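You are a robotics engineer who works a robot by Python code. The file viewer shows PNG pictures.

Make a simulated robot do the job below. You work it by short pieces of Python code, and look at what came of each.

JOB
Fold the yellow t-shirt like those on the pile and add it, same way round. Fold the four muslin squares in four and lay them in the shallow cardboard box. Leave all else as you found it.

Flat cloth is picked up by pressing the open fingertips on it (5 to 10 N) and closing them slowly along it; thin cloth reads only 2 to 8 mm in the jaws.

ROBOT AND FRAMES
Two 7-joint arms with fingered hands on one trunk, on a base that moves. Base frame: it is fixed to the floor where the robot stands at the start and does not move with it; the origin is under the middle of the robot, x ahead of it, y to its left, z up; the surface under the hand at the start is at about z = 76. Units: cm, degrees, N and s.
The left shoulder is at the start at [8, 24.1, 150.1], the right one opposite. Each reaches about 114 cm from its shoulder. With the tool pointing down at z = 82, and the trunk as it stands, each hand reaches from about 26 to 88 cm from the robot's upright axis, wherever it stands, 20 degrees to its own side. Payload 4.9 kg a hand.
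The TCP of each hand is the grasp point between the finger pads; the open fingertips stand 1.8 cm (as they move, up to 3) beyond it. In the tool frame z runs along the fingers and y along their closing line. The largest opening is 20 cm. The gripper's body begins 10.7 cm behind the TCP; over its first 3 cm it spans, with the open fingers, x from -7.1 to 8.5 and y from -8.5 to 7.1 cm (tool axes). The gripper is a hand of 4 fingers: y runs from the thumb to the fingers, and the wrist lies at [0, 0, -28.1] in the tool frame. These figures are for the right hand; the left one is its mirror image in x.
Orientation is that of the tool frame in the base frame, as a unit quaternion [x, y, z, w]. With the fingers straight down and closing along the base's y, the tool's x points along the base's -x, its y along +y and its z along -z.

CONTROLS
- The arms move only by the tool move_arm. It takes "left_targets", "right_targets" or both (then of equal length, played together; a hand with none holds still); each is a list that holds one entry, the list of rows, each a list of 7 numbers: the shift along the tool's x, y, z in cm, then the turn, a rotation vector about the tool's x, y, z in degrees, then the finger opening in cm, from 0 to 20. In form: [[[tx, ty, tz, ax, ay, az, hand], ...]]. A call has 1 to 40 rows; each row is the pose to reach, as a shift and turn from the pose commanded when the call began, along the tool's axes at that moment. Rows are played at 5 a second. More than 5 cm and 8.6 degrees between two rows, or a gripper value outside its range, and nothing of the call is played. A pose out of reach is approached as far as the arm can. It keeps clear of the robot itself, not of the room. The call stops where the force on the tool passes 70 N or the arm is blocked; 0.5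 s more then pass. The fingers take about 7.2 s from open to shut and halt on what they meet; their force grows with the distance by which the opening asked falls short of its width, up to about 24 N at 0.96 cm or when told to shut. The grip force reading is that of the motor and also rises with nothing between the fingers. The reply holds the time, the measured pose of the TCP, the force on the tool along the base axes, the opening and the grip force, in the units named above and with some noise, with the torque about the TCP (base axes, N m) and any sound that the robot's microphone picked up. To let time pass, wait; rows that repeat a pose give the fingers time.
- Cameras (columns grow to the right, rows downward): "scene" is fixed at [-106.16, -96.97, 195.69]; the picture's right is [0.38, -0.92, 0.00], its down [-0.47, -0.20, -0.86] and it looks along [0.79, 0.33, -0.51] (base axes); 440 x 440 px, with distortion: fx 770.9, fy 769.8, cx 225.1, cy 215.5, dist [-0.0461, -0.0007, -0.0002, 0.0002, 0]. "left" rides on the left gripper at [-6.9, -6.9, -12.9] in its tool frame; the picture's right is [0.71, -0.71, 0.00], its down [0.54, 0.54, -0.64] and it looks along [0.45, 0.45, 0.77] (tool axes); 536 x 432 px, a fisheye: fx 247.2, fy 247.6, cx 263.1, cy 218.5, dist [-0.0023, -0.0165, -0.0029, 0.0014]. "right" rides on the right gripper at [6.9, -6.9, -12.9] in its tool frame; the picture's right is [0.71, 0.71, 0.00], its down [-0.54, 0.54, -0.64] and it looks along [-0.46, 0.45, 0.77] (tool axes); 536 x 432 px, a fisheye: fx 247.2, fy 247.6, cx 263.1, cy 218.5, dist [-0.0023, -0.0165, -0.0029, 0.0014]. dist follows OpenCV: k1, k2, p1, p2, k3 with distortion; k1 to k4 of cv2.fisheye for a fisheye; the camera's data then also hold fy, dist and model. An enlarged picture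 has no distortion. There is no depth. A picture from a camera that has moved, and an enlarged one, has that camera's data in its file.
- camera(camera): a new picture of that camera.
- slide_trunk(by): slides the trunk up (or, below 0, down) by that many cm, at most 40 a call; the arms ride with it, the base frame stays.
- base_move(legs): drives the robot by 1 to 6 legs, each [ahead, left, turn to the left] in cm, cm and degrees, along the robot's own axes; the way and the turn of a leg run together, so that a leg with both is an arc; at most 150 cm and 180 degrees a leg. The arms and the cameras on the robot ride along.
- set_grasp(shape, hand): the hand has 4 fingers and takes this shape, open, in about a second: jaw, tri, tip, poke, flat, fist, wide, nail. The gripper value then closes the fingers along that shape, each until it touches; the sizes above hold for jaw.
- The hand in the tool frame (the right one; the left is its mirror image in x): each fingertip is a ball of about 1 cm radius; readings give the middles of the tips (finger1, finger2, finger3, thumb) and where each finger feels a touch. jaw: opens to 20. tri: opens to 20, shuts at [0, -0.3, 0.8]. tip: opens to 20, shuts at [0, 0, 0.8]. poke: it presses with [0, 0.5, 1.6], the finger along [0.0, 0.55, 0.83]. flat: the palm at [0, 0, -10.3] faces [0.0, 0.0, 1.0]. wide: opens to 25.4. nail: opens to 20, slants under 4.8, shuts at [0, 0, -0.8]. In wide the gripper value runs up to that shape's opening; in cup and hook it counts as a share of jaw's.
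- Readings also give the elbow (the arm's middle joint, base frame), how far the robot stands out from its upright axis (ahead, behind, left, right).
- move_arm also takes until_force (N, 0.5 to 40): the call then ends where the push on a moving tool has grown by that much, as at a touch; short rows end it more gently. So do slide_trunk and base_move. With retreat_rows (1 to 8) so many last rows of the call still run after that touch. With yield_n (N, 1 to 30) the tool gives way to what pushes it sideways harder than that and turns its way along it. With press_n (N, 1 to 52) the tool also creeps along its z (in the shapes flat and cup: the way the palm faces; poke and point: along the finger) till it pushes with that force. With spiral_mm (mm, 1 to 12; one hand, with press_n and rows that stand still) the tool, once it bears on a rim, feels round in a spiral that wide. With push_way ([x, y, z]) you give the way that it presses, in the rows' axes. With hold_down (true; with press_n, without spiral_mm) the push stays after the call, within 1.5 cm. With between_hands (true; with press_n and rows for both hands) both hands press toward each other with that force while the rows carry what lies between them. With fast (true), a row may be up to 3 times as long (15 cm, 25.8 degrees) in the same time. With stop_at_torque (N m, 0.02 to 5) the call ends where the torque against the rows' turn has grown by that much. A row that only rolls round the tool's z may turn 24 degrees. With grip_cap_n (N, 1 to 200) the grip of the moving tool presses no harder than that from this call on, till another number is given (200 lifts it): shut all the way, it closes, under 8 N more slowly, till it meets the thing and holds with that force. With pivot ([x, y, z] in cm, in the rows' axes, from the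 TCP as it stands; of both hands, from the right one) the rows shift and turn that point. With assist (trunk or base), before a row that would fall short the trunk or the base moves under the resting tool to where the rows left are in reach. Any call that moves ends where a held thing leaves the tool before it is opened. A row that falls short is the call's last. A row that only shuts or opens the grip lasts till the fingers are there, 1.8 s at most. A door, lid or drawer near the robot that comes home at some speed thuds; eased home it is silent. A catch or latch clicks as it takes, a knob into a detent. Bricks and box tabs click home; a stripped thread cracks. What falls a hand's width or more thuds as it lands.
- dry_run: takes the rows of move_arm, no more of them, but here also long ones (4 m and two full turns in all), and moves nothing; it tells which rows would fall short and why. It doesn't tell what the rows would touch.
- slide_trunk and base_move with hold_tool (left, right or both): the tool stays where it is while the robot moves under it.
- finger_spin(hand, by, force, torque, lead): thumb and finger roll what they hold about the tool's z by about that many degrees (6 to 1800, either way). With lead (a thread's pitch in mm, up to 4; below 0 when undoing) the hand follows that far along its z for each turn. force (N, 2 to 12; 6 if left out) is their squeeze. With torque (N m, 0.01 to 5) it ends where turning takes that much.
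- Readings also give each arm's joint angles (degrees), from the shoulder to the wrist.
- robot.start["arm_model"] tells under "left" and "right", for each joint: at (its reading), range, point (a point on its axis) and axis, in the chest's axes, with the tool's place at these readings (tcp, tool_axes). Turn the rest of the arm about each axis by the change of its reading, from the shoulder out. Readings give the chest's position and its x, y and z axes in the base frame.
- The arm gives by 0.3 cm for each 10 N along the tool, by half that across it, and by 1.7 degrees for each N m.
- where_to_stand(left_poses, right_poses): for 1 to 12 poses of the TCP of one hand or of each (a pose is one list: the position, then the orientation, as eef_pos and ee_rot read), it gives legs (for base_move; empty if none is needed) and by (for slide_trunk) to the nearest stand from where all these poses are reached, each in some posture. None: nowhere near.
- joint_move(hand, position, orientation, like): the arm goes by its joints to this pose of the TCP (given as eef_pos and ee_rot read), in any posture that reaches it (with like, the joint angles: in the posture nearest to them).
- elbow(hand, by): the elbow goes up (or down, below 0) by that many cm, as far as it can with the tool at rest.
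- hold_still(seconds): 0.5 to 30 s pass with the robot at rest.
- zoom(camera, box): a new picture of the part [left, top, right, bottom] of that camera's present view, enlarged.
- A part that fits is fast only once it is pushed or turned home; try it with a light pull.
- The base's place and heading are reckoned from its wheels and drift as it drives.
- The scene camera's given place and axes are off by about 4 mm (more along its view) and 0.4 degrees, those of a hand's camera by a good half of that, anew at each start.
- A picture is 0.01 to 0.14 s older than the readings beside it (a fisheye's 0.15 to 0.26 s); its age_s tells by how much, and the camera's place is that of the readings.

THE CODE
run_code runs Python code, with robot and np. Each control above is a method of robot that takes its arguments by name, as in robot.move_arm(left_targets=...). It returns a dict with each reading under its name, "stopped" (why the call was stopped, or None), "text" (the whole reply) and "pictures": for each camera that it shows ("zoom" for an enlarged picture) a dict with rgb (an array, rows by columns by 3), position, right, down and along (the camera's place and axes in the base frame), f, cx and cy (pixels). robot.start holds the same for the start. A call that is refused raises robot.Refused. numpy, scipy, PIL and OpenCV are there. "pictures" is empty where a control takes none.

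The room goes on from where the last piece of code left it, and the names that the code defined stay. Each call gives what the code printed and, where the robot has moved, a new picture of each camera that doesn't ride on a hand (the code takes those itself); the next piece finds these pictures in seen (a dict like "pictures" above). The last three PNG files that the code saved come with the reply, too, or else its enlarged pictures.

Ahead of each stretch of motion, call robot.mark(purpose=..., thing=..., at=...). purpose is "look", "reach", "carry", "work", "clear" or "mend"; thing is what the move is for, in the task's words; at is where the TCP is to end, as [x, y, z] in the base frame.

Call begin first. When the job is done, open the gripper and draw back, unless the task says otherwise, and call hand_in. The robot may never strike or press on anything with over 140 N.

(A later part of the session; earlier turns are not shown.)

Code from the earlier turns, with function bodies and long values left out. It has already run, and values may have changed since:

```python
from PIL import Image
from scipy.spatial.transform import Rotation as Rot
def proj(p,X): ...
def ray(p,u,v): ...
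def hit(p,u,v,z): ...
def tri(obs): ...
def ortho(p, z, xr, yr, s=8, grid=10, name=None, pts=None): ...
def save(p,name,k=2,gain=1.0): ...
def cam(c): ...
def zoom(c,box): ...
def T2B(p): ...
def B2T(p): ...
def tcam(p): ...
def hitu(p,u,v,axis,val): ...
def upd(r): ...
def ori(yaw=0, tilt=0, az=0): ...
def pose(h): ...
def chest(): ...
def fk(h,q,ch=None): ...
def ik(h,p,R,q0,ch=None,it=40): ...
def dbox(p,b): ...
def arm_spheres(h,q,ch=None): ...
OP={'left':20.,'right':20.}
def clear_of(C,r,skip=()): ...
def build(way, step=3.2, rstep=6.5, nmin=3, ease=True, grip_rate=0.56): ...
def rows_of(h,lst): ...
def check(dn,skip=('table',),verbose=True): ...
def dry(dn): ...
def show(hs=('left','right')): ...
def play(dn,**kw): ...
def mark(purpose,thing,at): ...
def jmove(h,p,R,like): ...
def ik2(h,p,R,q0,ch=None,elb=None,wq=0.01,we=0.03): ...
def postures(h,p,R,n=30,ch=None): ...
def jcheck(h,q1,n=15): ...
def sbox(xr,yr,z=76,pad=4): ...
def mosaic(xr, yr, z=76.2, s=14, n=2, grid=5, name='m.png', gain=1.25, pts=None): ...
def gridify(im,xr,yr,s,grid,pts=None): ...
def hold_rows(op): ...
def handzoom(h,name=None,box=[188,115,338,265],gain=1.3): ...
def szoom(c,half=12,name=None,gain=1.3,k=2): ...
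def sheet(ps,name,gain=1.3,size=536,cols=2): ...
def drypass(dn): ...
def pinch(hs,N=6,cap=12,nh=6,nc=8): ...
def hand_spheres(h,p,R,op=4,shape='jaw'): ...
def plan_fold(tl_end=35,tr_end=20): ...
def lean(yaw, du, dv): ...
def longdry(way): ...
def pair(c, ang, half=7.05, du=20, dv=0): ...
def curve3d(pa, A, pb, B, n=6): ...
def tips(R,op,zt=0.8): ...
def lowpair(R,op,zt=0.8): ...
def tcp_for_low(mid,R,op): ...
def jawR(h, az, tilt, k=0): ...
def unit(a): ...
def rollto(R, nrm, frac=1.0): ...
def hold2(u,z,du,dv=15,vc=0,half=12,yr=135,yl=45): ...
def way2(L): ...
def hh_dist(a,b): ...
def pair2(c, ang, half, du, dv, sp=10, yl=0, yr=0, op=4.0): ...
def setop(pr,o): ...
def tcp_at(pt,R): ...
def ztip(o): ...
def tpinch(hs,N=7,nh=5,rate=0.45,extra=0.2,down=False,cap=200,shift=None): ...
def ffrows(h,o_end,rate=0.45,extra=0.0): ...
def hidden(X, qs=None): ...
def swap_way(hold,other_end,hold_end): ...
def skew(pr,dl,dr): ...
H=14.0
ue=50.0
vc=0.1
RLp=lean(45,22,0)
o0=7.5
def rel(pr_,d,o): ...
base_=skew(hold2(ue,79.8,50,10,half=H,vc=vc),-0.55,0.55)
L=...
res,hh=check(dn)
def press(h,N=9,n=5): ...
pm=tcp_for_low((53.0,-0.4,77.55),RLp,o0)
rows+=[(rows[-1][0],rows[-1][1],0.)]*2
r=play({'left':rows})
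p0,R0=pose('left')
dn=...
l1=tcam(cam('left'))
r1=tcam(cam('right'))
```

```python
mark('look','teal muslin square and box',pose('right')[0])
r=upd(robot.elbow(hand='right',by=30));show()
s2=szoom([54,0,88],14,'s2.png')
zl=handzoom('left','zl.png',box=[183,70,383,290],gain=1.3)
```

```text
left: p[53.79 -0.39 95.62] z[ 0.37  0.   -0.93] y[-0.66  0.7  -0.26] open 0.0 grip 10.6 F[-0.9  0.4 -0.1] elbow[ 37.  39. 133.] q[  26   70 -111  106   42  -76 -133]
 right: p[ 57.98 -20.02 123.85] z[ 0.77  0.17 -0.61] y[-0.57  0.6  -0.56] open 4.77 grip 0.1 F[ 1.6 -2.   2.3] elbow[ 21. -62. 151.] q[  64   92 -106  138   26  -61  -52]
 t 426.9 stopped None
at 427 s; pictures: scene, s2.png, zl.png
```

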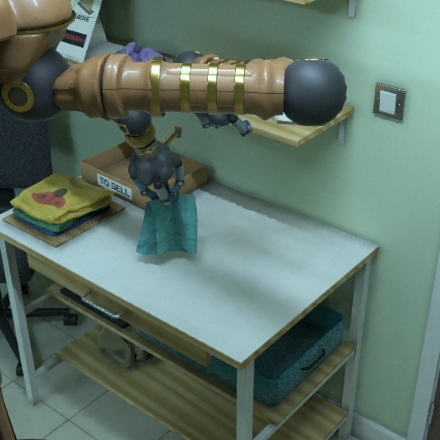

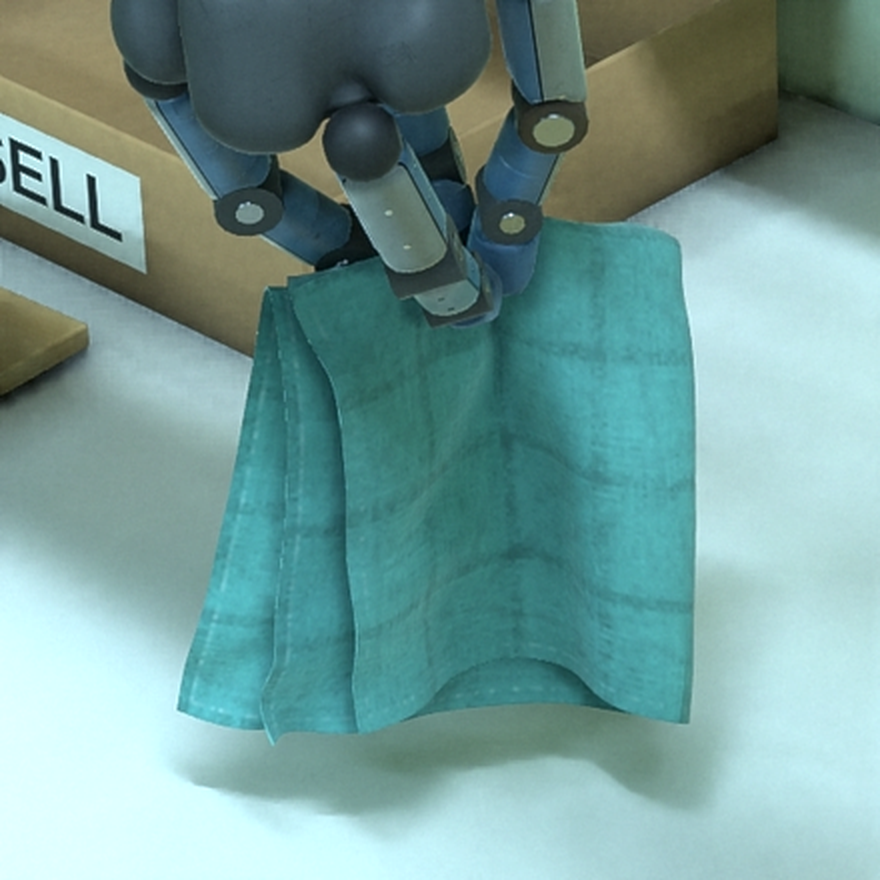

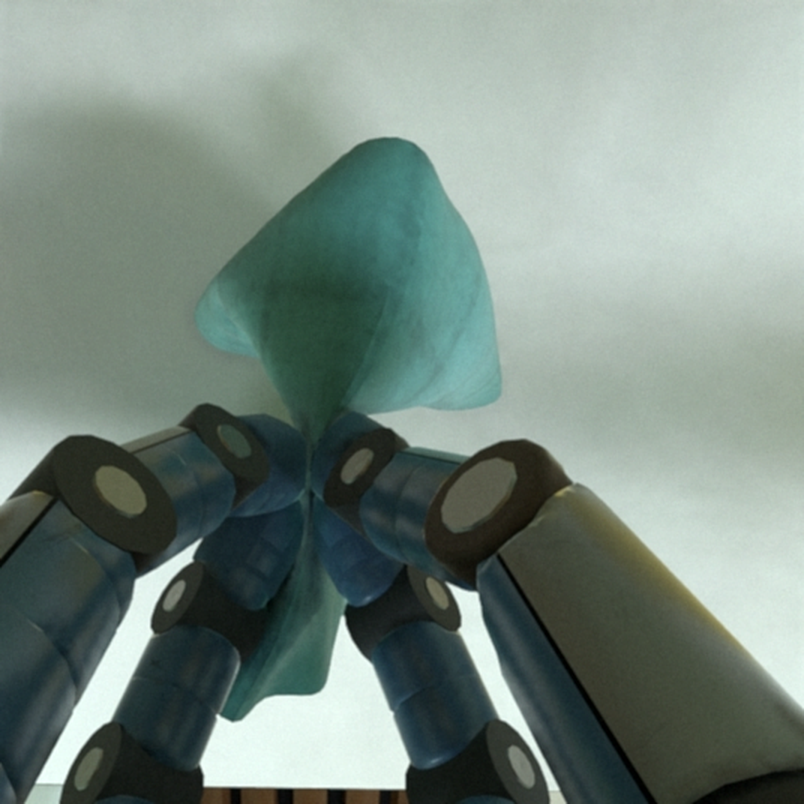

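```python
def boxR(th,yaw=90,R0=None): return Rot.from_euler('y',-th,degrees=True)*Rot.from_euler('z',yaw,degrees=True)*(R0 or RLp)
print(boxR(60).apply([0,0,1]).round(2))
Wc=[((60,10,100),boxR(20,35),0),((69,24,100),boxR(52,72),0),((78,35,97),boxR(66),0),((85.5,36.3,92),boxR(66),0)]
Wl=[((83,36.3,87),boxR(54),0),((78.5,36.3,82),boxR(38),0)]
dn=build({'left':Wc});check(dn);print(drypass(dn))
dn2=build({'left':Wc+Wl+[((78.5,36.3,82.3),boxR(38),4.5)]});check(dn2);print(drypass(dn2))
```

```text
[ 0.8   0.37 -0.46]
 check left hand (5.2, 'shelf', 17) arm (9.2, 'shelf', 22) ikerr 0 q [ 36.  52. -97.  57. -22. -50. -40.]
 rows 24 hand-hand (13.1, 0)
True
 check left hand (0.7, 'boxF', 34) arm (8.6, 'shelf', 34) ikerr 0 q [ 34.  53. -99.  56.  12. -54. -70.]
 rows 36 hand-hand (13.2, 0)
True
at 427 s; pictures: scene
```

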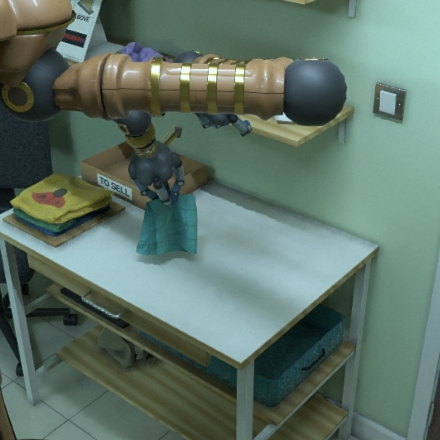

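```python
Wc=[((60,10,100),boxR(20,35),0),((69,24,100.5),boxR(50,72),0),((77,34,98.5),boxR(62),0),((83,36.3,95),boxR(62),0)]
dn=build({'left':Wc});res,hh=check(dn)
if drypass(dn) and res['left'][0][0]>2.5:
    mark('carry','teal muslin square into the box',(78.5,36.3,82));play(dn);show(['left'])
    s2=szoom([82,36,86],18,'s2.png',gain=1.6);l1=tcam(cam('left'));save(l1,'l.png',1.5,1.5)
```

```text
check left hand (3.7, 'shelf', 17) arm (7.2, 'shelf', 21) ikerr 0 q [ 42.  53. -98.  69. -14. -56. -50.]
 rows 22 hand-hand (13.2, 0)
 left: p[83.25 36.08 94.91] z[ 0.82  0.37 -0.44] y[-0.11 -0.66 -0.75] open 0.0 grip 11.2 F[-1.3  2.2  0.9] elbow[ 26.  45. 122.] q[ 43  53 -98  70 -14 -56 -52]
 t 432.6 stopped None
at 434 s; pictures: scene, s2.png, l.png
```

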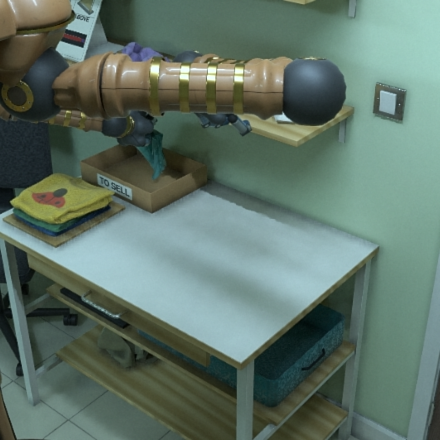

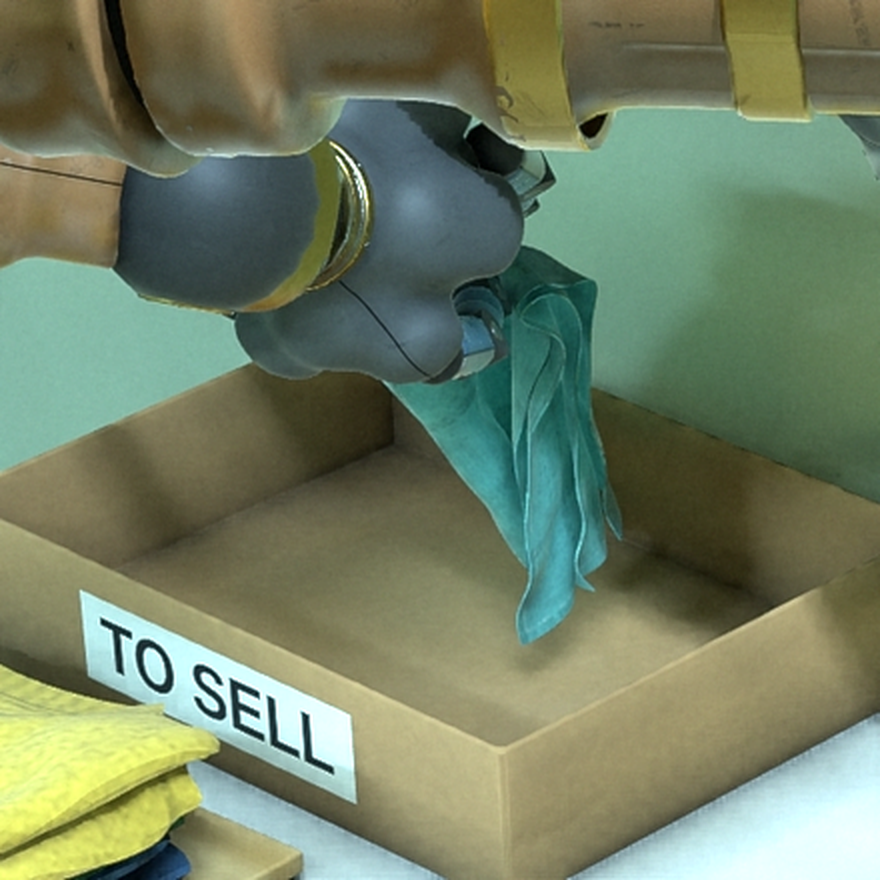

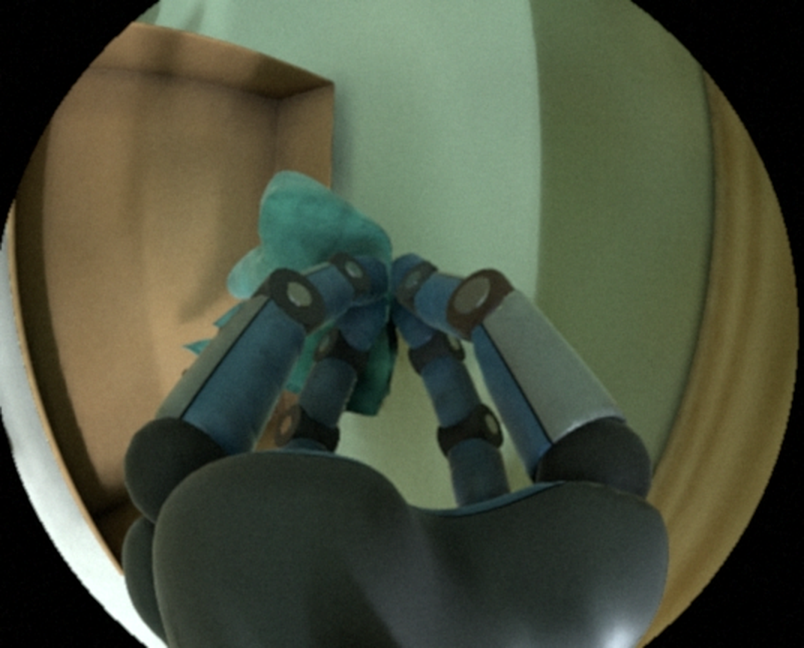

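```python
zl=handzoom('left','zl.png',box=[100,100,300,300],gain=1.7)
for a_ in [(525,643),(595,590),(622,540),(385,380),(597,282),(570,610)]:
    print(a_,[(b_,tri([(s2,a_[0]/2,a_[1]/2),(l1,b_[0]/1.5,b_[1]/1.5)])) for b_ in [(183,347),(213,322),(228,282),(280,172),(378,414),(347,410),(287,390)] if tri([(s2,a_[0]/2,a_[1]/2),(l1,b_[0]/1.5,b_[1]/1.5)])[1][0]<0.9])
r1=tcam(cam('right'));uv=proj(r1,[(84,36,86)])[0];zr=handzoom('right','zr.png',box=[int(uv[0]-45),int(uv[1]-45),int(uv[0]+45),int(uv[1]+45)],gain=1.7)
```

```text
(525, 643) [((183, 347), (array([81.61, 31.66, 78.4 ]), [0.03, 0.03]))]
(595, 590) [((213, 322), (array([85.59, 32.26, 78.38]), [0.81, 0.81])), ((228, 282), (array([88.52, 34.79, 76.54]), [0.54, 0.54])), ((280, 172), (array([101.13,  45.66,  68.87]), [0.75, 0.75]))]
(622, 540) [((280, 172), (array([101.37,  45.24,  70.38]), [0.51, 0.51]))]
(385, 380) [((213, 322), (array([78.15, 36.01, 89.84]), [0.63, 0.63])), ((228, 282), (array([79.63, 37.36, 88.97]), [0.49, 0.49])), ((280, 172), (array([85.74, 42.99, 85.5 ]), [0.17, 0.17]))]
(597, 282) [((378, 414), (array([84.54, 29.71, 93.67]), [0.44, 0.44]))]
(570, 610) [((213, 322), (array([85.03, 32.51, 78.1 ]), [0.15, 0.15])), ((228, 282), (array([87.93, 35.03, 76.29]), [0.13, 0.13]))]
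at 434 s; pictures: zl.png, zr.png
```

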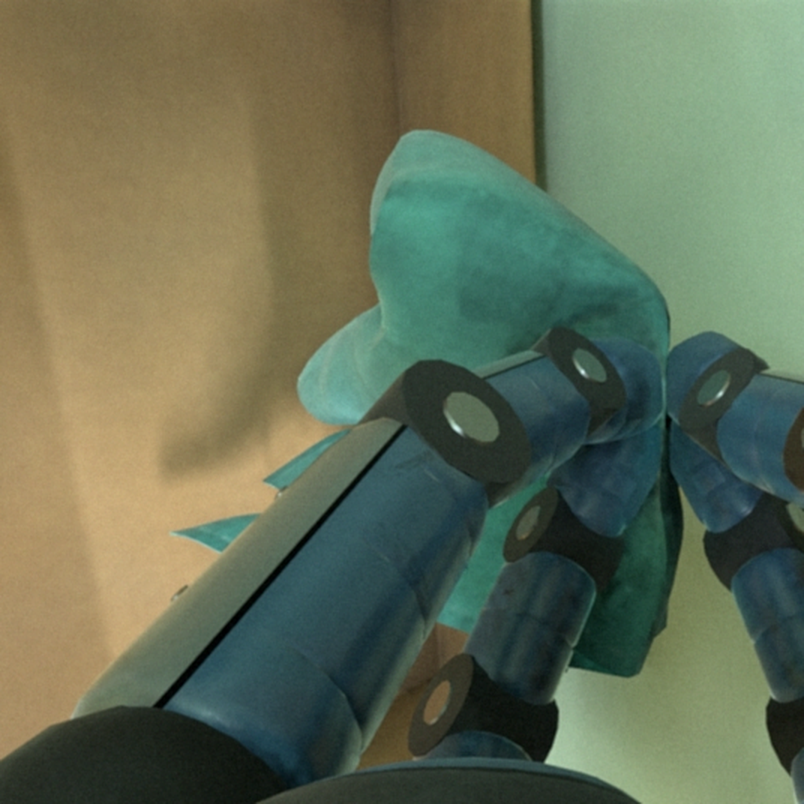

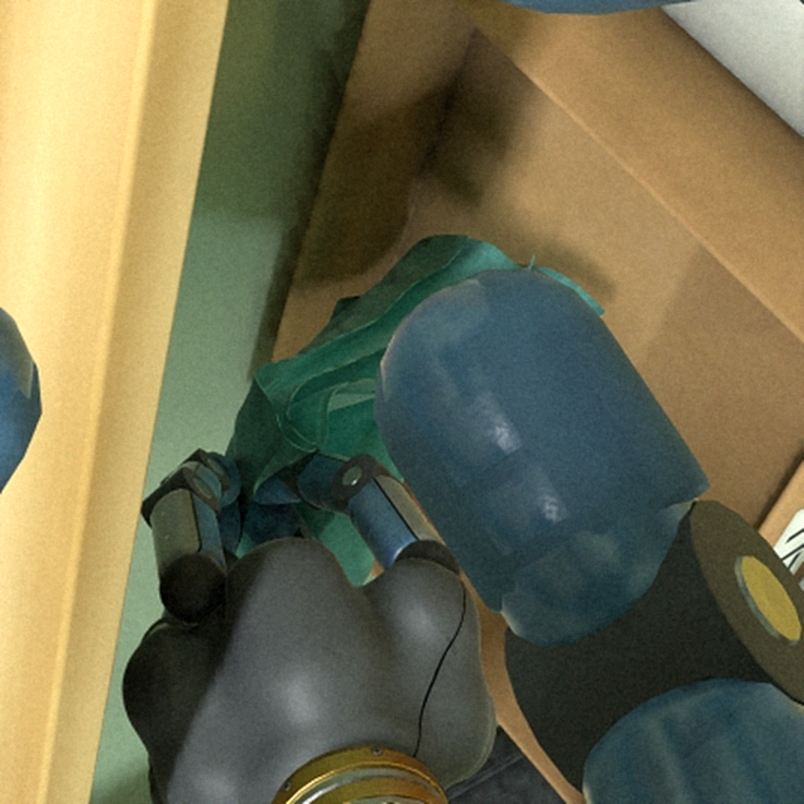

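```python
k=1.5
for b_ in [(665,320),(540,200),(420,130),(372,230),(380,305),(300,385),(330,425),(263,482),(172,533),(440,622)]:
    o,d=ray(zl,b_[0]/k,b_[1]/k);P=[o+d*t for t in np.arange(10,32,3.)]
    print(b_,[(tuple(p.round(0).astype(int)),round(np.linalg.norm(p-np.array([83.9,36.4,94.6]))),tuple((proj(s2,[p])[0]*2).round().astype(int))) for p in P])
s3=szoom([84,37,86],10,'s3.png',gain=1.8)
```

```text
(665, 320) [((np.int64(78), np.int64(39), np.int64(98)), 7, (np.int64(304), np.int64(193))), ((np.int64(81), np.int64(39), np.int64(96)), 4, (np.int64(358), np.int64(208))), ((np.int64(83), np.int64(39), np.int64(95)), 2, (np.int64(411), np.int64(222))), ((np.int64(86), np.int64(38), np.int64(93)), 3, (np.int64(463), np.int64(236))), ((np.int64(89), np.int64(38), np.int64(92)), 6, (np.int64(514), np.int64(250))), ((np.int64(91), np.int64(38), np.int64(90)), 9, (np.int64(564), np.int64(264))), ((np.int64(94), np.int64(37), np.int64(89)), 12, (np.int64(613), np.int64(277))), ((np.int64(96), np.int64(37), np.int64(87)), 15, (np.int64(662), np.int64(290)))]
(540, 200) [((np.int64(77), np.int64(41), np.int64(96)), 8, (np.int64(267), np.int64(219))), ((np.int64(80), np.int64(41), np.int64(94)), 6, (np.int64(310), np.int64(241))), ((np.int64(82), np.int64(41), np.int64(93)), 5, (np.int64(352), np.int64(263))), ((np.int64(85), np.int64(41), np.int64(91)), 6, (np.int64(393), np.int64(284))), ((np.int64(87), np.int64(41), np.int64(89)), 8, (np.int64(434), np.int64(305))), ((np.int64(89), np.int64(41), np.int64(87)), 10, (np.int64(473), np.int64(325))), ((np.int64(92), np.int64(41), np.int64(85)), 13, (np.int64(512), np.int64(345))), ((np.int64(94), np.int64(42), np.int64(83)), 16, (np.int64(550), np.int64(365)))]
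(420, 130) [((np.int64(77), np.int64(41), np.int64(95)), 9, (np.int64(239), np.int64(243))), ((np.int64(79), np.int64(42), np.int64(93)), 8, (np.int64(274), np.int64(272))), ((np.int64(81), np.int64(42), np.int64(91)), 7, (np.int64(309), np.int64(301))), ((np.int64(83), np.int64(42), np.int64(89)), 8, (np.int64(342), np.int64(328))), ((np.int64(85), np.int64(43), np.int64(87)), 10, (np.int64(375), np.int64(356))), ((np.int64(87), np.int64(43), np.int64(85)), 12, (np.int64(408), np.int64(382))), ((np.int64(89), np.int64(43), np.int64(83)), 15, (np.int64(439), np.int64(408))), ((np.int64(91), np.int64(44), np.int64(81)), 18, (np.int64(470), np.int64(434)))]
(372, 230) [((np.int64(76), np.int64(40), np.int64(95)), 9, (np.int64(251), np.int64(265))), ((np.int64(78), np.int64(40), np.int64(93)), 7, (np.int64(290), np.int64(300))), ((np.int64(80), np.int64(40), np.int64(90)), 7, (np.int64(328), np.int64(335))), ((np.int64(82), np.int64(40), np.int64(88)), 8, (np.int64(365), np.int64(368))), ((np.int64(84), np.int64(40), np.int64(86)), 10, (np.int64(402), np.int64(401))), ((np.int64(86), np.int64(40), np.int64(84)), 12, (np.int64(438), np.int64(434))), ((np.int64(88), np.int64(40), np.int64(81)), 15, (np.int64(473), np.int64(466))), ((np.int64(90), np.int64(41), np.int64(79)), 17, (np.int64(507), np.int64(497)))]
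(380, 305) [((np.int64(76), np.int64(40), np.int64(95)), 8, (np.int64(266), np.int64(270))), ((np.int64(78), np.int64(39), np.int64(93)), 7, (np.int64(309), np.int64(307))), ((np.int64(80), np.int64(39), np.int64(90)), 6, (np.int64(351), np.int64(343))), ((np.int64(82), np.int64(39), np.int64(88)), 7, (np.int64(392), np.int64(379))), ((np.int64(84), np.int64(39), np.int64(86)), 9, (np.int64(433), np.int64(413))), ((np.int64(86), np.int64(38), np.int64(84)), 11, (np.int64(473), np.int64(448))), ((np.int64(88), np.int64(38), np.int64(81)), 14, (np.int64(512), np.int64(481))), ((np.int64(90), np.int64(38), np.int64(79)), 17, (np.int64(550), np.int64(514)))]
(300, 385) [((np.int64(75), np.int64(39), np.int64(94)), 9, (np.int64(267), np.int64(295))), ((np.int64(77), np.int64(38), np.int64(92)), 8, (np.int64(310), np.int64(339))), ((np.int64(79), np.int64(38), np.int64(90)), 7, (np.int64(353), np.int64(382))), ((np.int64(80), np.int64(37), np.int64(87)), 8, (np.int64(395), np.int64(425))), ((np.int64(82), np.int64(37), np.int64(85)), 10, (np.int64(437), np.int64(467))), ((np.int64(84), np.int64(36), np.int64(82)), 12, (np.int64(477), np.int64(508))), ((np.int64(86), np.int64(36), np.int64(80)), 15, (np.int64(517), np.int64(548))), ((np.int64(87), np.int64(35), np.int64(77)), 18, (np.int64(557), np.int64(588)))]
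(330, 425) [((np.int64(75), np.int64(38), np.int64(95)), 9, (np.int64(278), np.int64(292))), ((np.int64(77), np.int64(38), np.int64(92)), 7, (np.int64(325), np.int64(335))), ((np.int64(79), np.int64(37), np.int64(90)), 7, (np.int64(371), np.int64(377))), ((np.int64(81), np.int64(36), np.int64(88)), 8, (np.int64(416), np.int64(419))), ((np.int64(82), np.int64(36), np.int64(85)), 10, (np.int64(460), np.int64(460))), ((np.int64(84), np.int64(35), np.int64(83)), 12, (np.int64(504), np.int64(501))), ((np.int64(86), np.int64(34), np.int64(80)), 14, (np.int64(547), np.int64(541))), ((np.int64(88), np.int64(34), np.int64(78)), 17, (np.int64(590), np.int64(580)))]
(263, 482) [((np.int64(75), np.int64(38), np.int64(94)), 9, (np.int64(275), np.int64(309))), ((np.int64(76), np.int64(37), np.int64(92)), 8, (np.int64(321), np.int64(358))), ((np.int64(78), np.int64(36), np.int64(89)), 8, (np.int64(367), np.int64(405))), ((np.int64(79), np.int64(35), np.int64(87)), 9, (np.int64(411), np.int64(452))), ((np.int64(81), np.int64(34), np.int64(84)), 11, (np.int64(456), np.int64(499))), ((np.int64(82), np.int64(34), np.int64(82)), 13, (np.int64(499), np.int64(544))), ((np.int64(84), np.int64(33), np.int64(80)), 15, (np.int64(542), np.int64(589))), ((np.int64(85), np.int64(32), np.int64(77)), 18, (np.int64(584), np.int64(633)))]
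(172, 533) [((np.int64(74), np.int64(37), np.int64(94)), 10, (np.int64(267), np.int64(328))), ((np.int64(75), np.int64(36), np.int64(91)), 9, (np.int64(310), np.int64(382))), ((np.int64(76), np.int64(35), np.int64(89)), 10, (np.int64(354), np.int64(435))), ((np.int64(78), np.int64(35), np.int64(86)), 11, (np.int64(396), np.int64(488))), ((np.int64(79), np.int64(34), np.int64(84)), 12, (np.int64(438), np.int64(539))), ((np.int64(80), np.int64(33), np.int64(81)), 15, (np.int64(480), np.int64(591))), ((np.int64(81), np.int64(32), np.int64(79)), 17, (np.int64(521), np.int64(641))), ((np.int64(83), np.int64(31), np.int64(76)), 19, (np.int64(561), np.int64(691)))]
(440, 622) [((np.int64(76), np.int64(36), np.int64(96)), 8, (np.int64(322), np.int64(277))), ((np.int64(77), np.int64(34), np.int64(94)), 7, (np.int64(382), np.int64(316))), ((np.int64(79), np.int64(33), np.int64(92)), 6, (np.int64(441), np.int64(355))), ((np.int64(81), np.int64(32), np.int64(90)), 7, (np.int64(500), np.int64(394))), ((np.int64(83), np.int64(30), np.int64(88)), 9, (np.int64(558), np.int64(432))), ((np.int64(85), np.int64(29), np.int64(86)), 11, (np.int64(615), np.int64(469))), ((np.int64(86), np.int64(28), np.int64(84)), 14, (np.int64(672), np.int64(506))), ((np.int64(88), np.int64(26), np.int64(82)), 17, (np.int64(727), np.int64(543)))]
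at 434 s; pictures: s3.png
```

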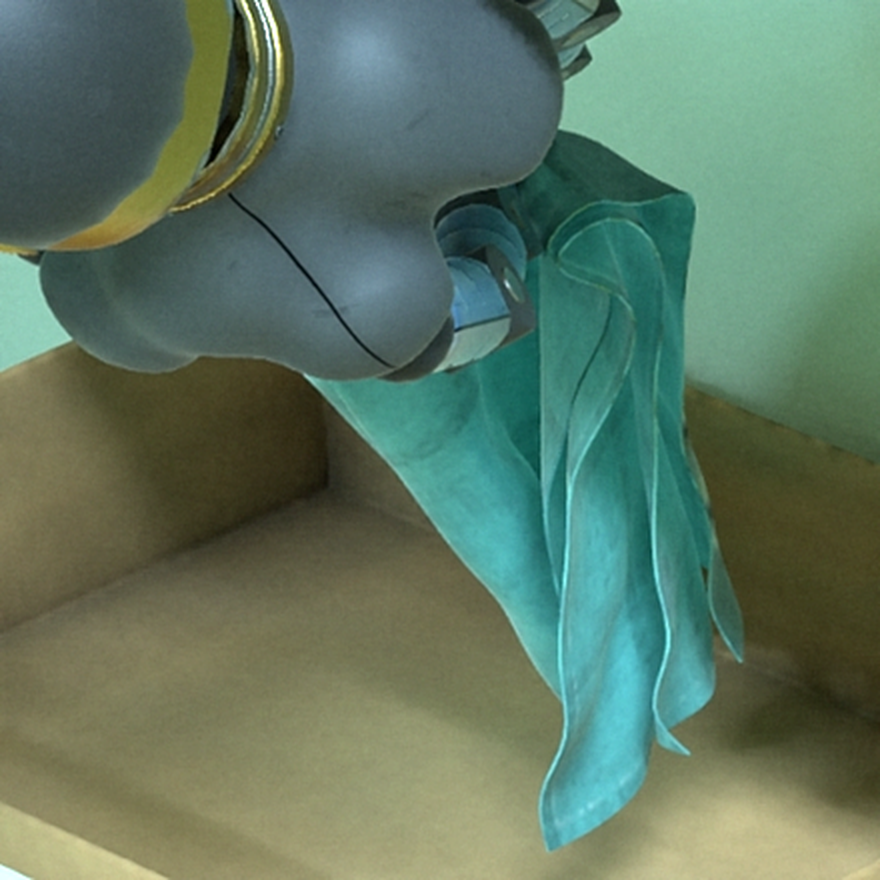

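```python
dn=build({'left':[((81,33,94),boxR(48,45),0),((79.5,30,93.7),lean(45,46,0),0)]},rstep=5.5);res,hh=check(dn)
if drypass(dn) and res['left'][0][0]>1.5:
    mark('mend','teal muslin square, let it hang flat',(79.5,30,93.7));play(dn);show(['left'])
    s2=szoom([82,32,86],16,'s2.png',gain=1.7);l1=tcam(cam('left'));save(l1,'l.png',1.5,1.5)
```

```text
check left hand (1.3, 'shelf', 18) arm (6.0, 'shelf', 19) ikerr 0 q [  34.   86. -137.   79.   16.  -31. -113.]
 rows 20 hand-hand (35.8, 19)
at 434 s; pictures: scene
```

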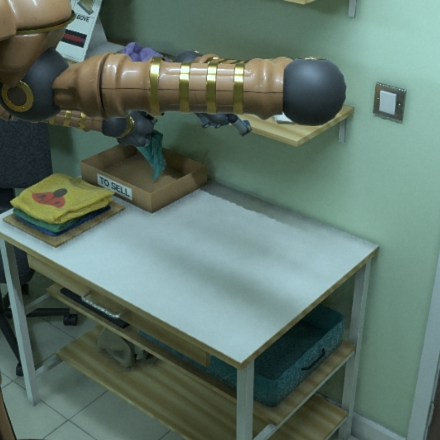

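```python
dn=build({'left':[((81,33,93.8),boxR(48,45),0),((79.5,30,92.9),lean(45,46,0),0)]},rstep=6.0);res,hh=check(dn)
if drypass(dn) and res['left'][0][0]>1.8:
    mark('mend','teal muslin square, let it hang flat',(79.5,30,92.9));play(dn);show(['left'])
    s2=szoom([82,32,86],16,'s2.png',gain=1.7);l1=tcam(cam('left'));save(l1,'l.png',1.5,1.5)
```

```text
check left hand (2.1, 'shelf', 17) arm (6.1, 'shelf', 18) ikerr 0 q [  33.   85. -138.   78.   15.  -31. -113.]
 rows 19 hand-hand (35.8, 18)
 left: p[79.54 29.99 92.95] z[ 0.72 -0.   -0.69] y[-0.49  0.71 -0.51] open 0.0 grip 11.1 F[-2.5  2.1  0. ] elbow[ 34.  49. 140.] q[  38   80 -130   79   17  -33 -124]
 t 437.9 stopped None
at 439 s; pictures: scene, s2.png, l.png
```

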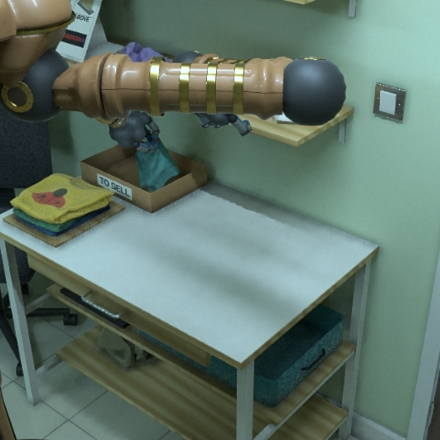

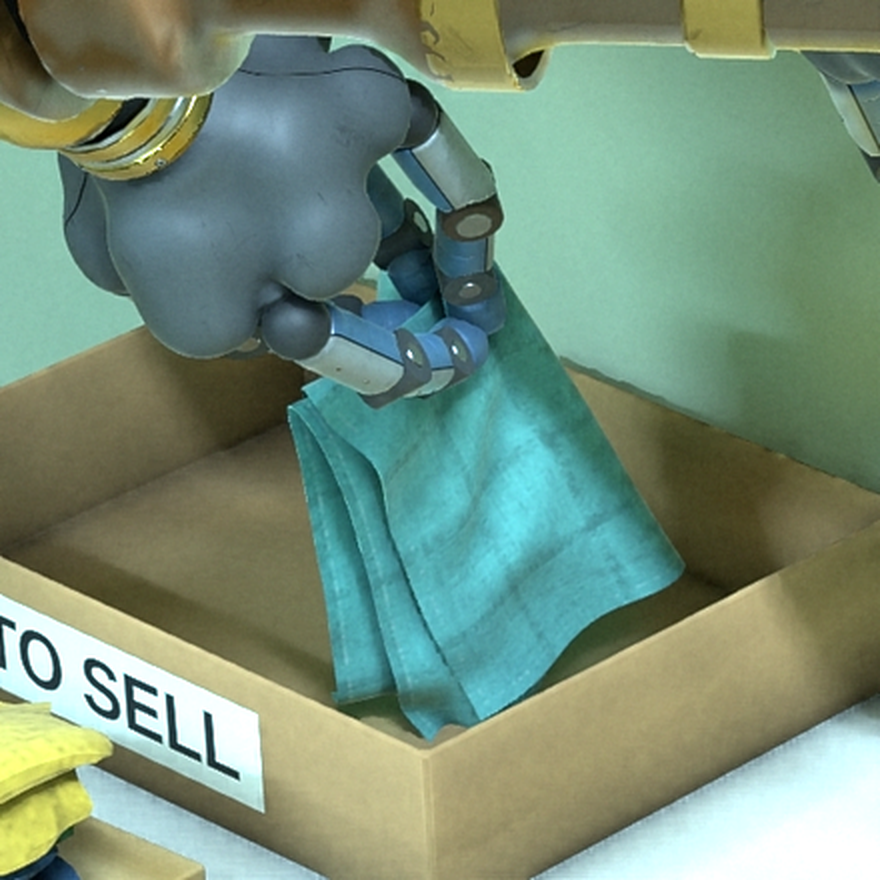

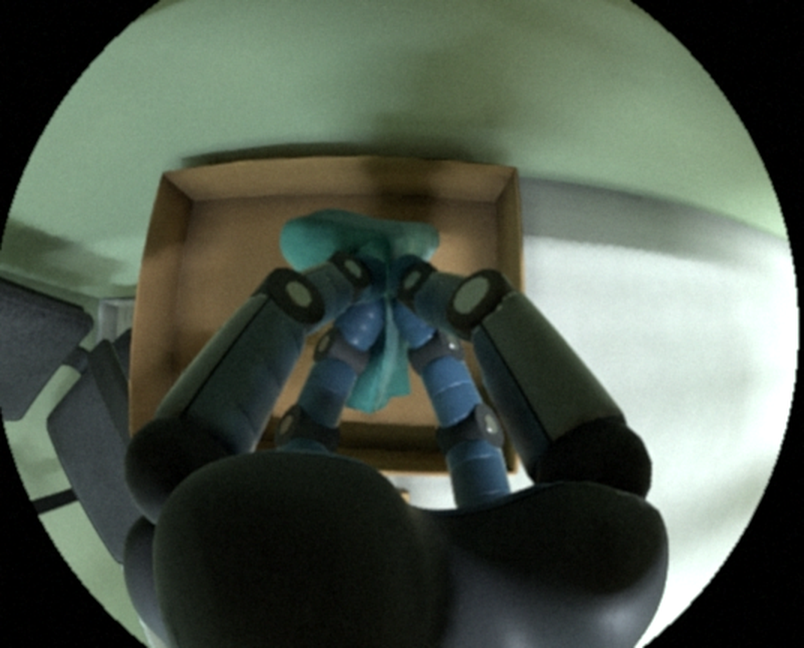

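```python
def sideR(du,dv,yaw=45): return Rot.from_euler('x',dv,degrees=True)*lean(yaw,du,0)
W=[((79.8,44.5,93.1),sideR(46,0),0),((80.3,42,88.5),sideR(42,10),0),((80.8,36,84.5),sideR(34,26),0),((81.2,30.5,81.5),sideR(26,40),0)]
dn=build({'left':W},step=2.6);res,hh=check(dn)
dn2=build({'left':W+[(W[-1][0],W[-1][1],4.5)]},step=2.6);check(dn2)
if drypass(dn) and res['left'][0][0]>1.0:
    mark('carry','teal muslin square, lay it in the box',W[-1][0]);play(dn);show(['left'])
    s2=szoom([82,36,80],16,'s2.png',gain=1.7);l1=tcam(cam('left'));save(l1,'l.png',1.5,1.6)
```

```text
check left hand (1.4, 'boxR', 14) arm (4.2, 'shelf', 11) ikerr 2.0 q [  -5.   59. -144.    9.   78.  -48. -171.]
 rows 15 hand-hand (28.9, 14)
 check left hand (1.1, 'boxR', 20) arm (4.2, 'shelf', 10) ikerr 5.1 q [  -2.   63. -146.   18.   75.  -49. -171.]
 rows 23 hand-hand (29.6, 13)
DRY: left hand would fall short: row 15 (row 15: joint 7 at its end (1 is at the shoulder); short by 0.7 cm and 2.0 degrees; the last pose is in reach with the trunk moved by -15.0 cm; with assist the robot looks for a place from which the rows are in reach)
left fingertips at the last pose, as now bent (base frame): [[87.9, 7.4, 81.6], [86.7, 8.1, 81.4], [86.4, 6.6, 80.0], [87.6, 6.0, 80.5]]
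at 439 s; pictures: scene
```

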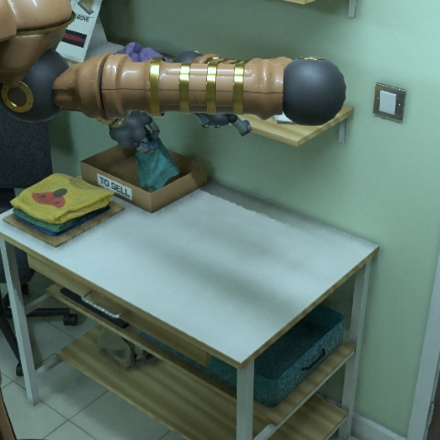

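```python
W=[((79.8,44.5,93.1),sideR(46,0),0),((80.3,42,88.5),sideR(44,8),0),((80.8,36.5,84.5),sideR(40,19),0),((81.2,31,81.3),sideR(36,28),0)]
dn=build({'left':W},step=2.6);res,hh=check(dn)
dn2=build({'left':W+[(W[-1][0],W[-1][1],4.5)]},step=2.6);check(dn2)
if drypass(dn) and res['left'][0][0]>1.0:
    mark('carry','teal muslin square, lay it in the box',W[-1][0]);play(dn);show(['left'])
    s2=szoom([82,36,80],16,'s2.png',gain=1.7);l1=tcam(cam('left'));save(l1,'l.png',1.5,1.6)
```

```text
check left hand (1.9, 'shelf', 2) arm (5.5, 'shelf', 6) ikerr 0 q [  11.   71. -145.   45.   48.  -40. -146.]
 rows 15 hand-hand (35.8, 14)
 check left hand (1.9, 'shelf', 2) arm (5.5, 'shelf', 6) ikerr 0 q [  11.   71. -145.   45.   48.  -40. -146.]
 rows 23 hand-hand (35.8, 22)
 left: p[81.22 31.03 81.26] z[ 0.59  0.38 -0.71] y[-0.57  0.82 -0.04] open 0.0 grip 10.5 F[-1.6  3.  -0.1] elbow[ 37.  33. 130.] q[  17   67 -132   47   36  -45 -152]
 t 442.0 stopped None
at 442 s; pictures: scene, s2.png, l.png
```

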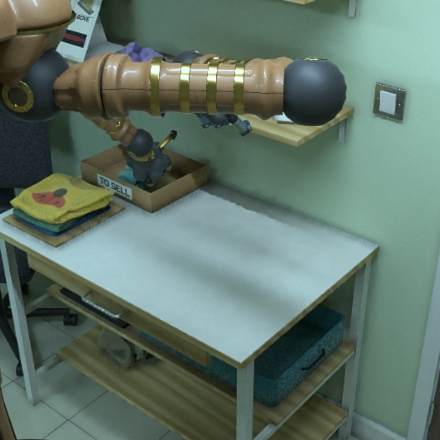

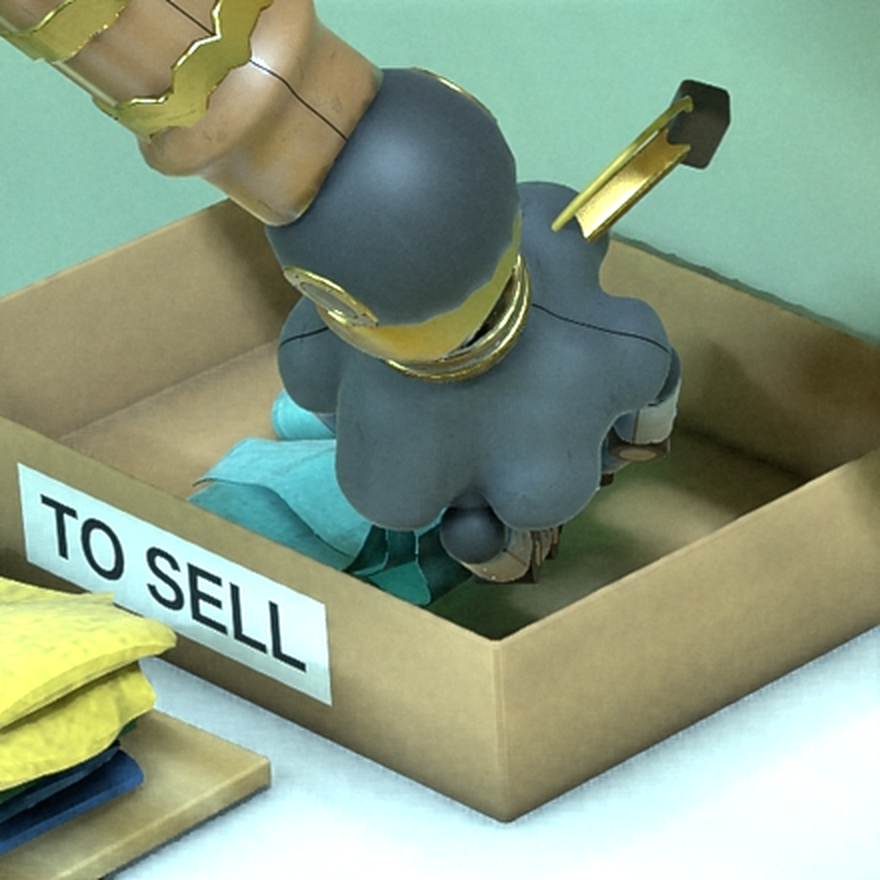

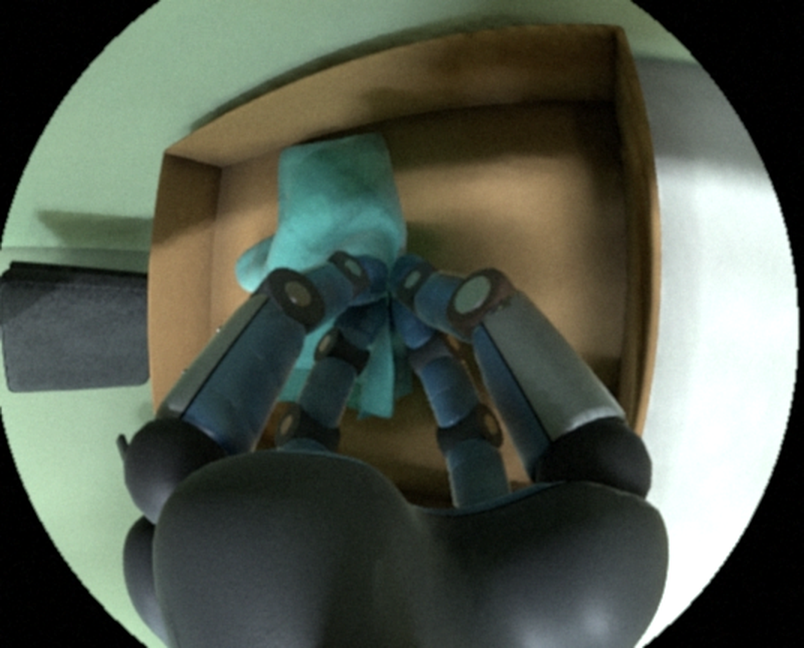

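```python
zl=handzoom('left','zl.png',box=[130,70,350,290],gain=1.7)
im=ortho(l1,77.5,(68,96),(19,54),s=24,grid=5);Image.fromarray(np.clip(im*1.6,0,255).astype(np.uint8)).save('m.png')
r1=tcam(cam('right'));uv=proj(r1,[(82,38,79)])[0];zr=handzoom('right','zr.png',box=[int(uv[0]-40),int(uv[1]-40),int(uv[0]+40),int(uv[1]+40)],gain=1.7)
```

```text
at 442 s; pictures: zl.png, m.png, zr.png
```

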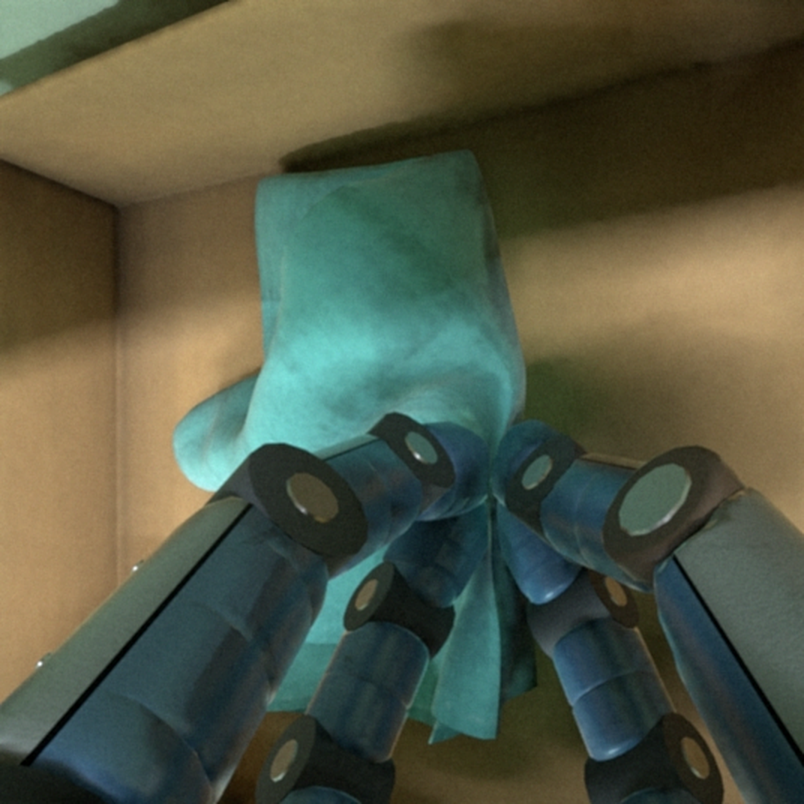

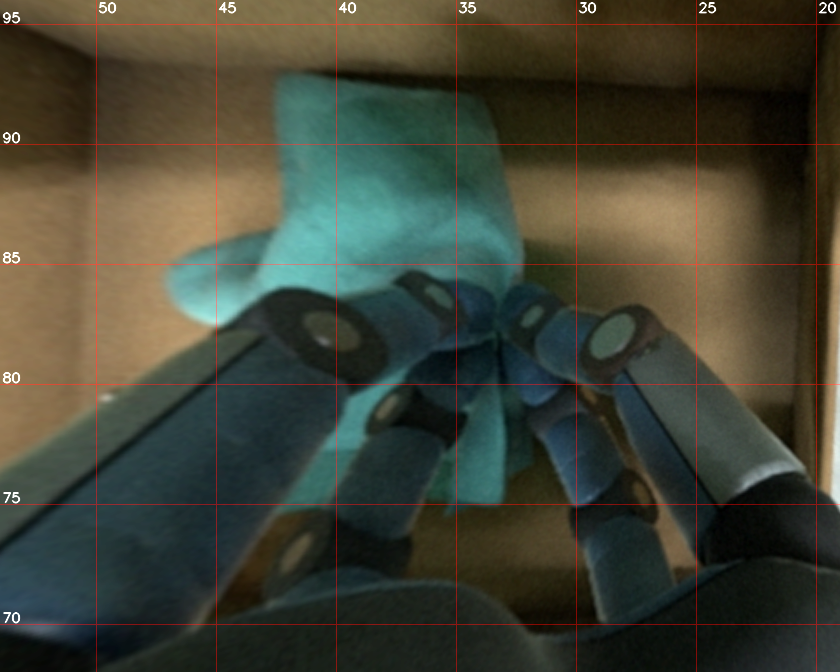

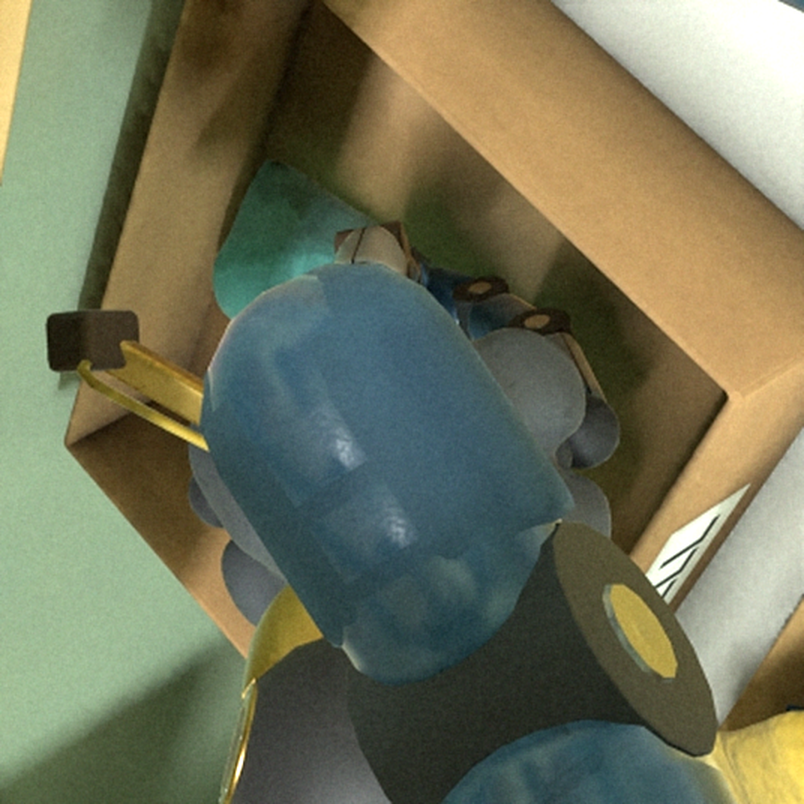

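```python
Wout=[((80,33,92.5),sideR(46,4),0),((74,19,93),ori(38,48,-7),0),((64,10,99),ori(10,44,-35),0),((55,8,104),ori(-45,35,-90),0)]
dn=build({'left':Wout});check(dn);print(dry(dn)[:400])
for e in [(ori(-30,35,-75)),(ori(-45,45,-90))]:
    dn=build({'left':Wout[:-1]+[((55,8,104),e,0)]});check(dn);print(dry(dn)[:400])
```

```text
check left hand (1.1, 'shelf', 10) arm (4.1, 'shelf', 2) ikerr 0.1 q [  26.  108. -146.  100.    6.   19. -153.]
 rows 24 hand-hand (21.8, 23)
every row is in reach
left fingertips at the last pose, as now bent (base frame): [[55.6, -9.2, 103.5], [56.0, -8.0, 102.8], [54.1, -7.6, 102.8], [53.9, -8.8, 103.5]]
 check left hand (1.2, 'shelf', 10) arm (4.1, 'shelf', 2) ikerr 0 q [  28.  109. -145.  107.   17.    6. -152.]
 rows 22 hand-hand (21.8, 21)
every row is in reach
left fingertips at the last pose, as now bent (base frame): [[56.0, -9.0, 103.5], [56.0, -7.7, 102.8], [54.1, -7.8, 102.8], [54.2, -9.0, 103.5]]
 check left hand (1.1, 'shelf', 10) arm (4.1, 'shelf', 2) ikerr 0 q [  35.  100. -139.   98.    3.   24. -157.]
 rows 24 hand-hand (24.6, 22)
every row is in reach
left fingertips at the last pose, as now bent (base frame): [[55.6, -9.3, 103.7], [55.9, -8.2, 102.8], [54.0, -7.8, 102.8], [53.9, -8.8, 103.8]]
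at 442 s; pictures: scene
```

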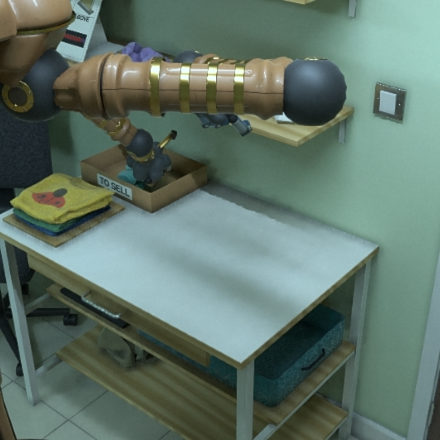

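```python
Wout=[((80,32,92),sideR(47,4),0),((73,19,92.3),ori(38,50,-7),0),((64,11,96),ori(10,46,-35),0),((55,8,104),ori(-45,35,-90),0)]
dn=build({'left':Wout});res,hh=check(dn)
if drypass(dn) and res['left'][0][0]>1.8:
    mark('mend','teal muslin square, lift it out again',(55,8,104));play(dn);show(['left'])
    s2=szoom([55,6,97],13,'s2.png');l1=tcam(cam('left'));zl=handzoom('left','zl.png',box=[163,80,363,280],gain=1.4)
```

```text
check left hand (2.9, 'shelf', 9) arm (4.5, 'shelf', 2) ikerr 0 q [  27.  108. -145.  100.    2.   19. -149.]
 rows 24 hand-hand (21.8, 23)
 left: p[ 55.05   7.97 104.01] z[-0.   -0.57 -0.82] y[ 0.71  0.58 -0.41] open 0.0 grip 11.0 F[-1.3  0.4 -1.3] elbow[ 37.  44. 159.] q[  30  106 -141  101   -9   19 -140]
 t 447.6 stopped None
at 450 s; pictures: scene, s2.png, zl.png
```

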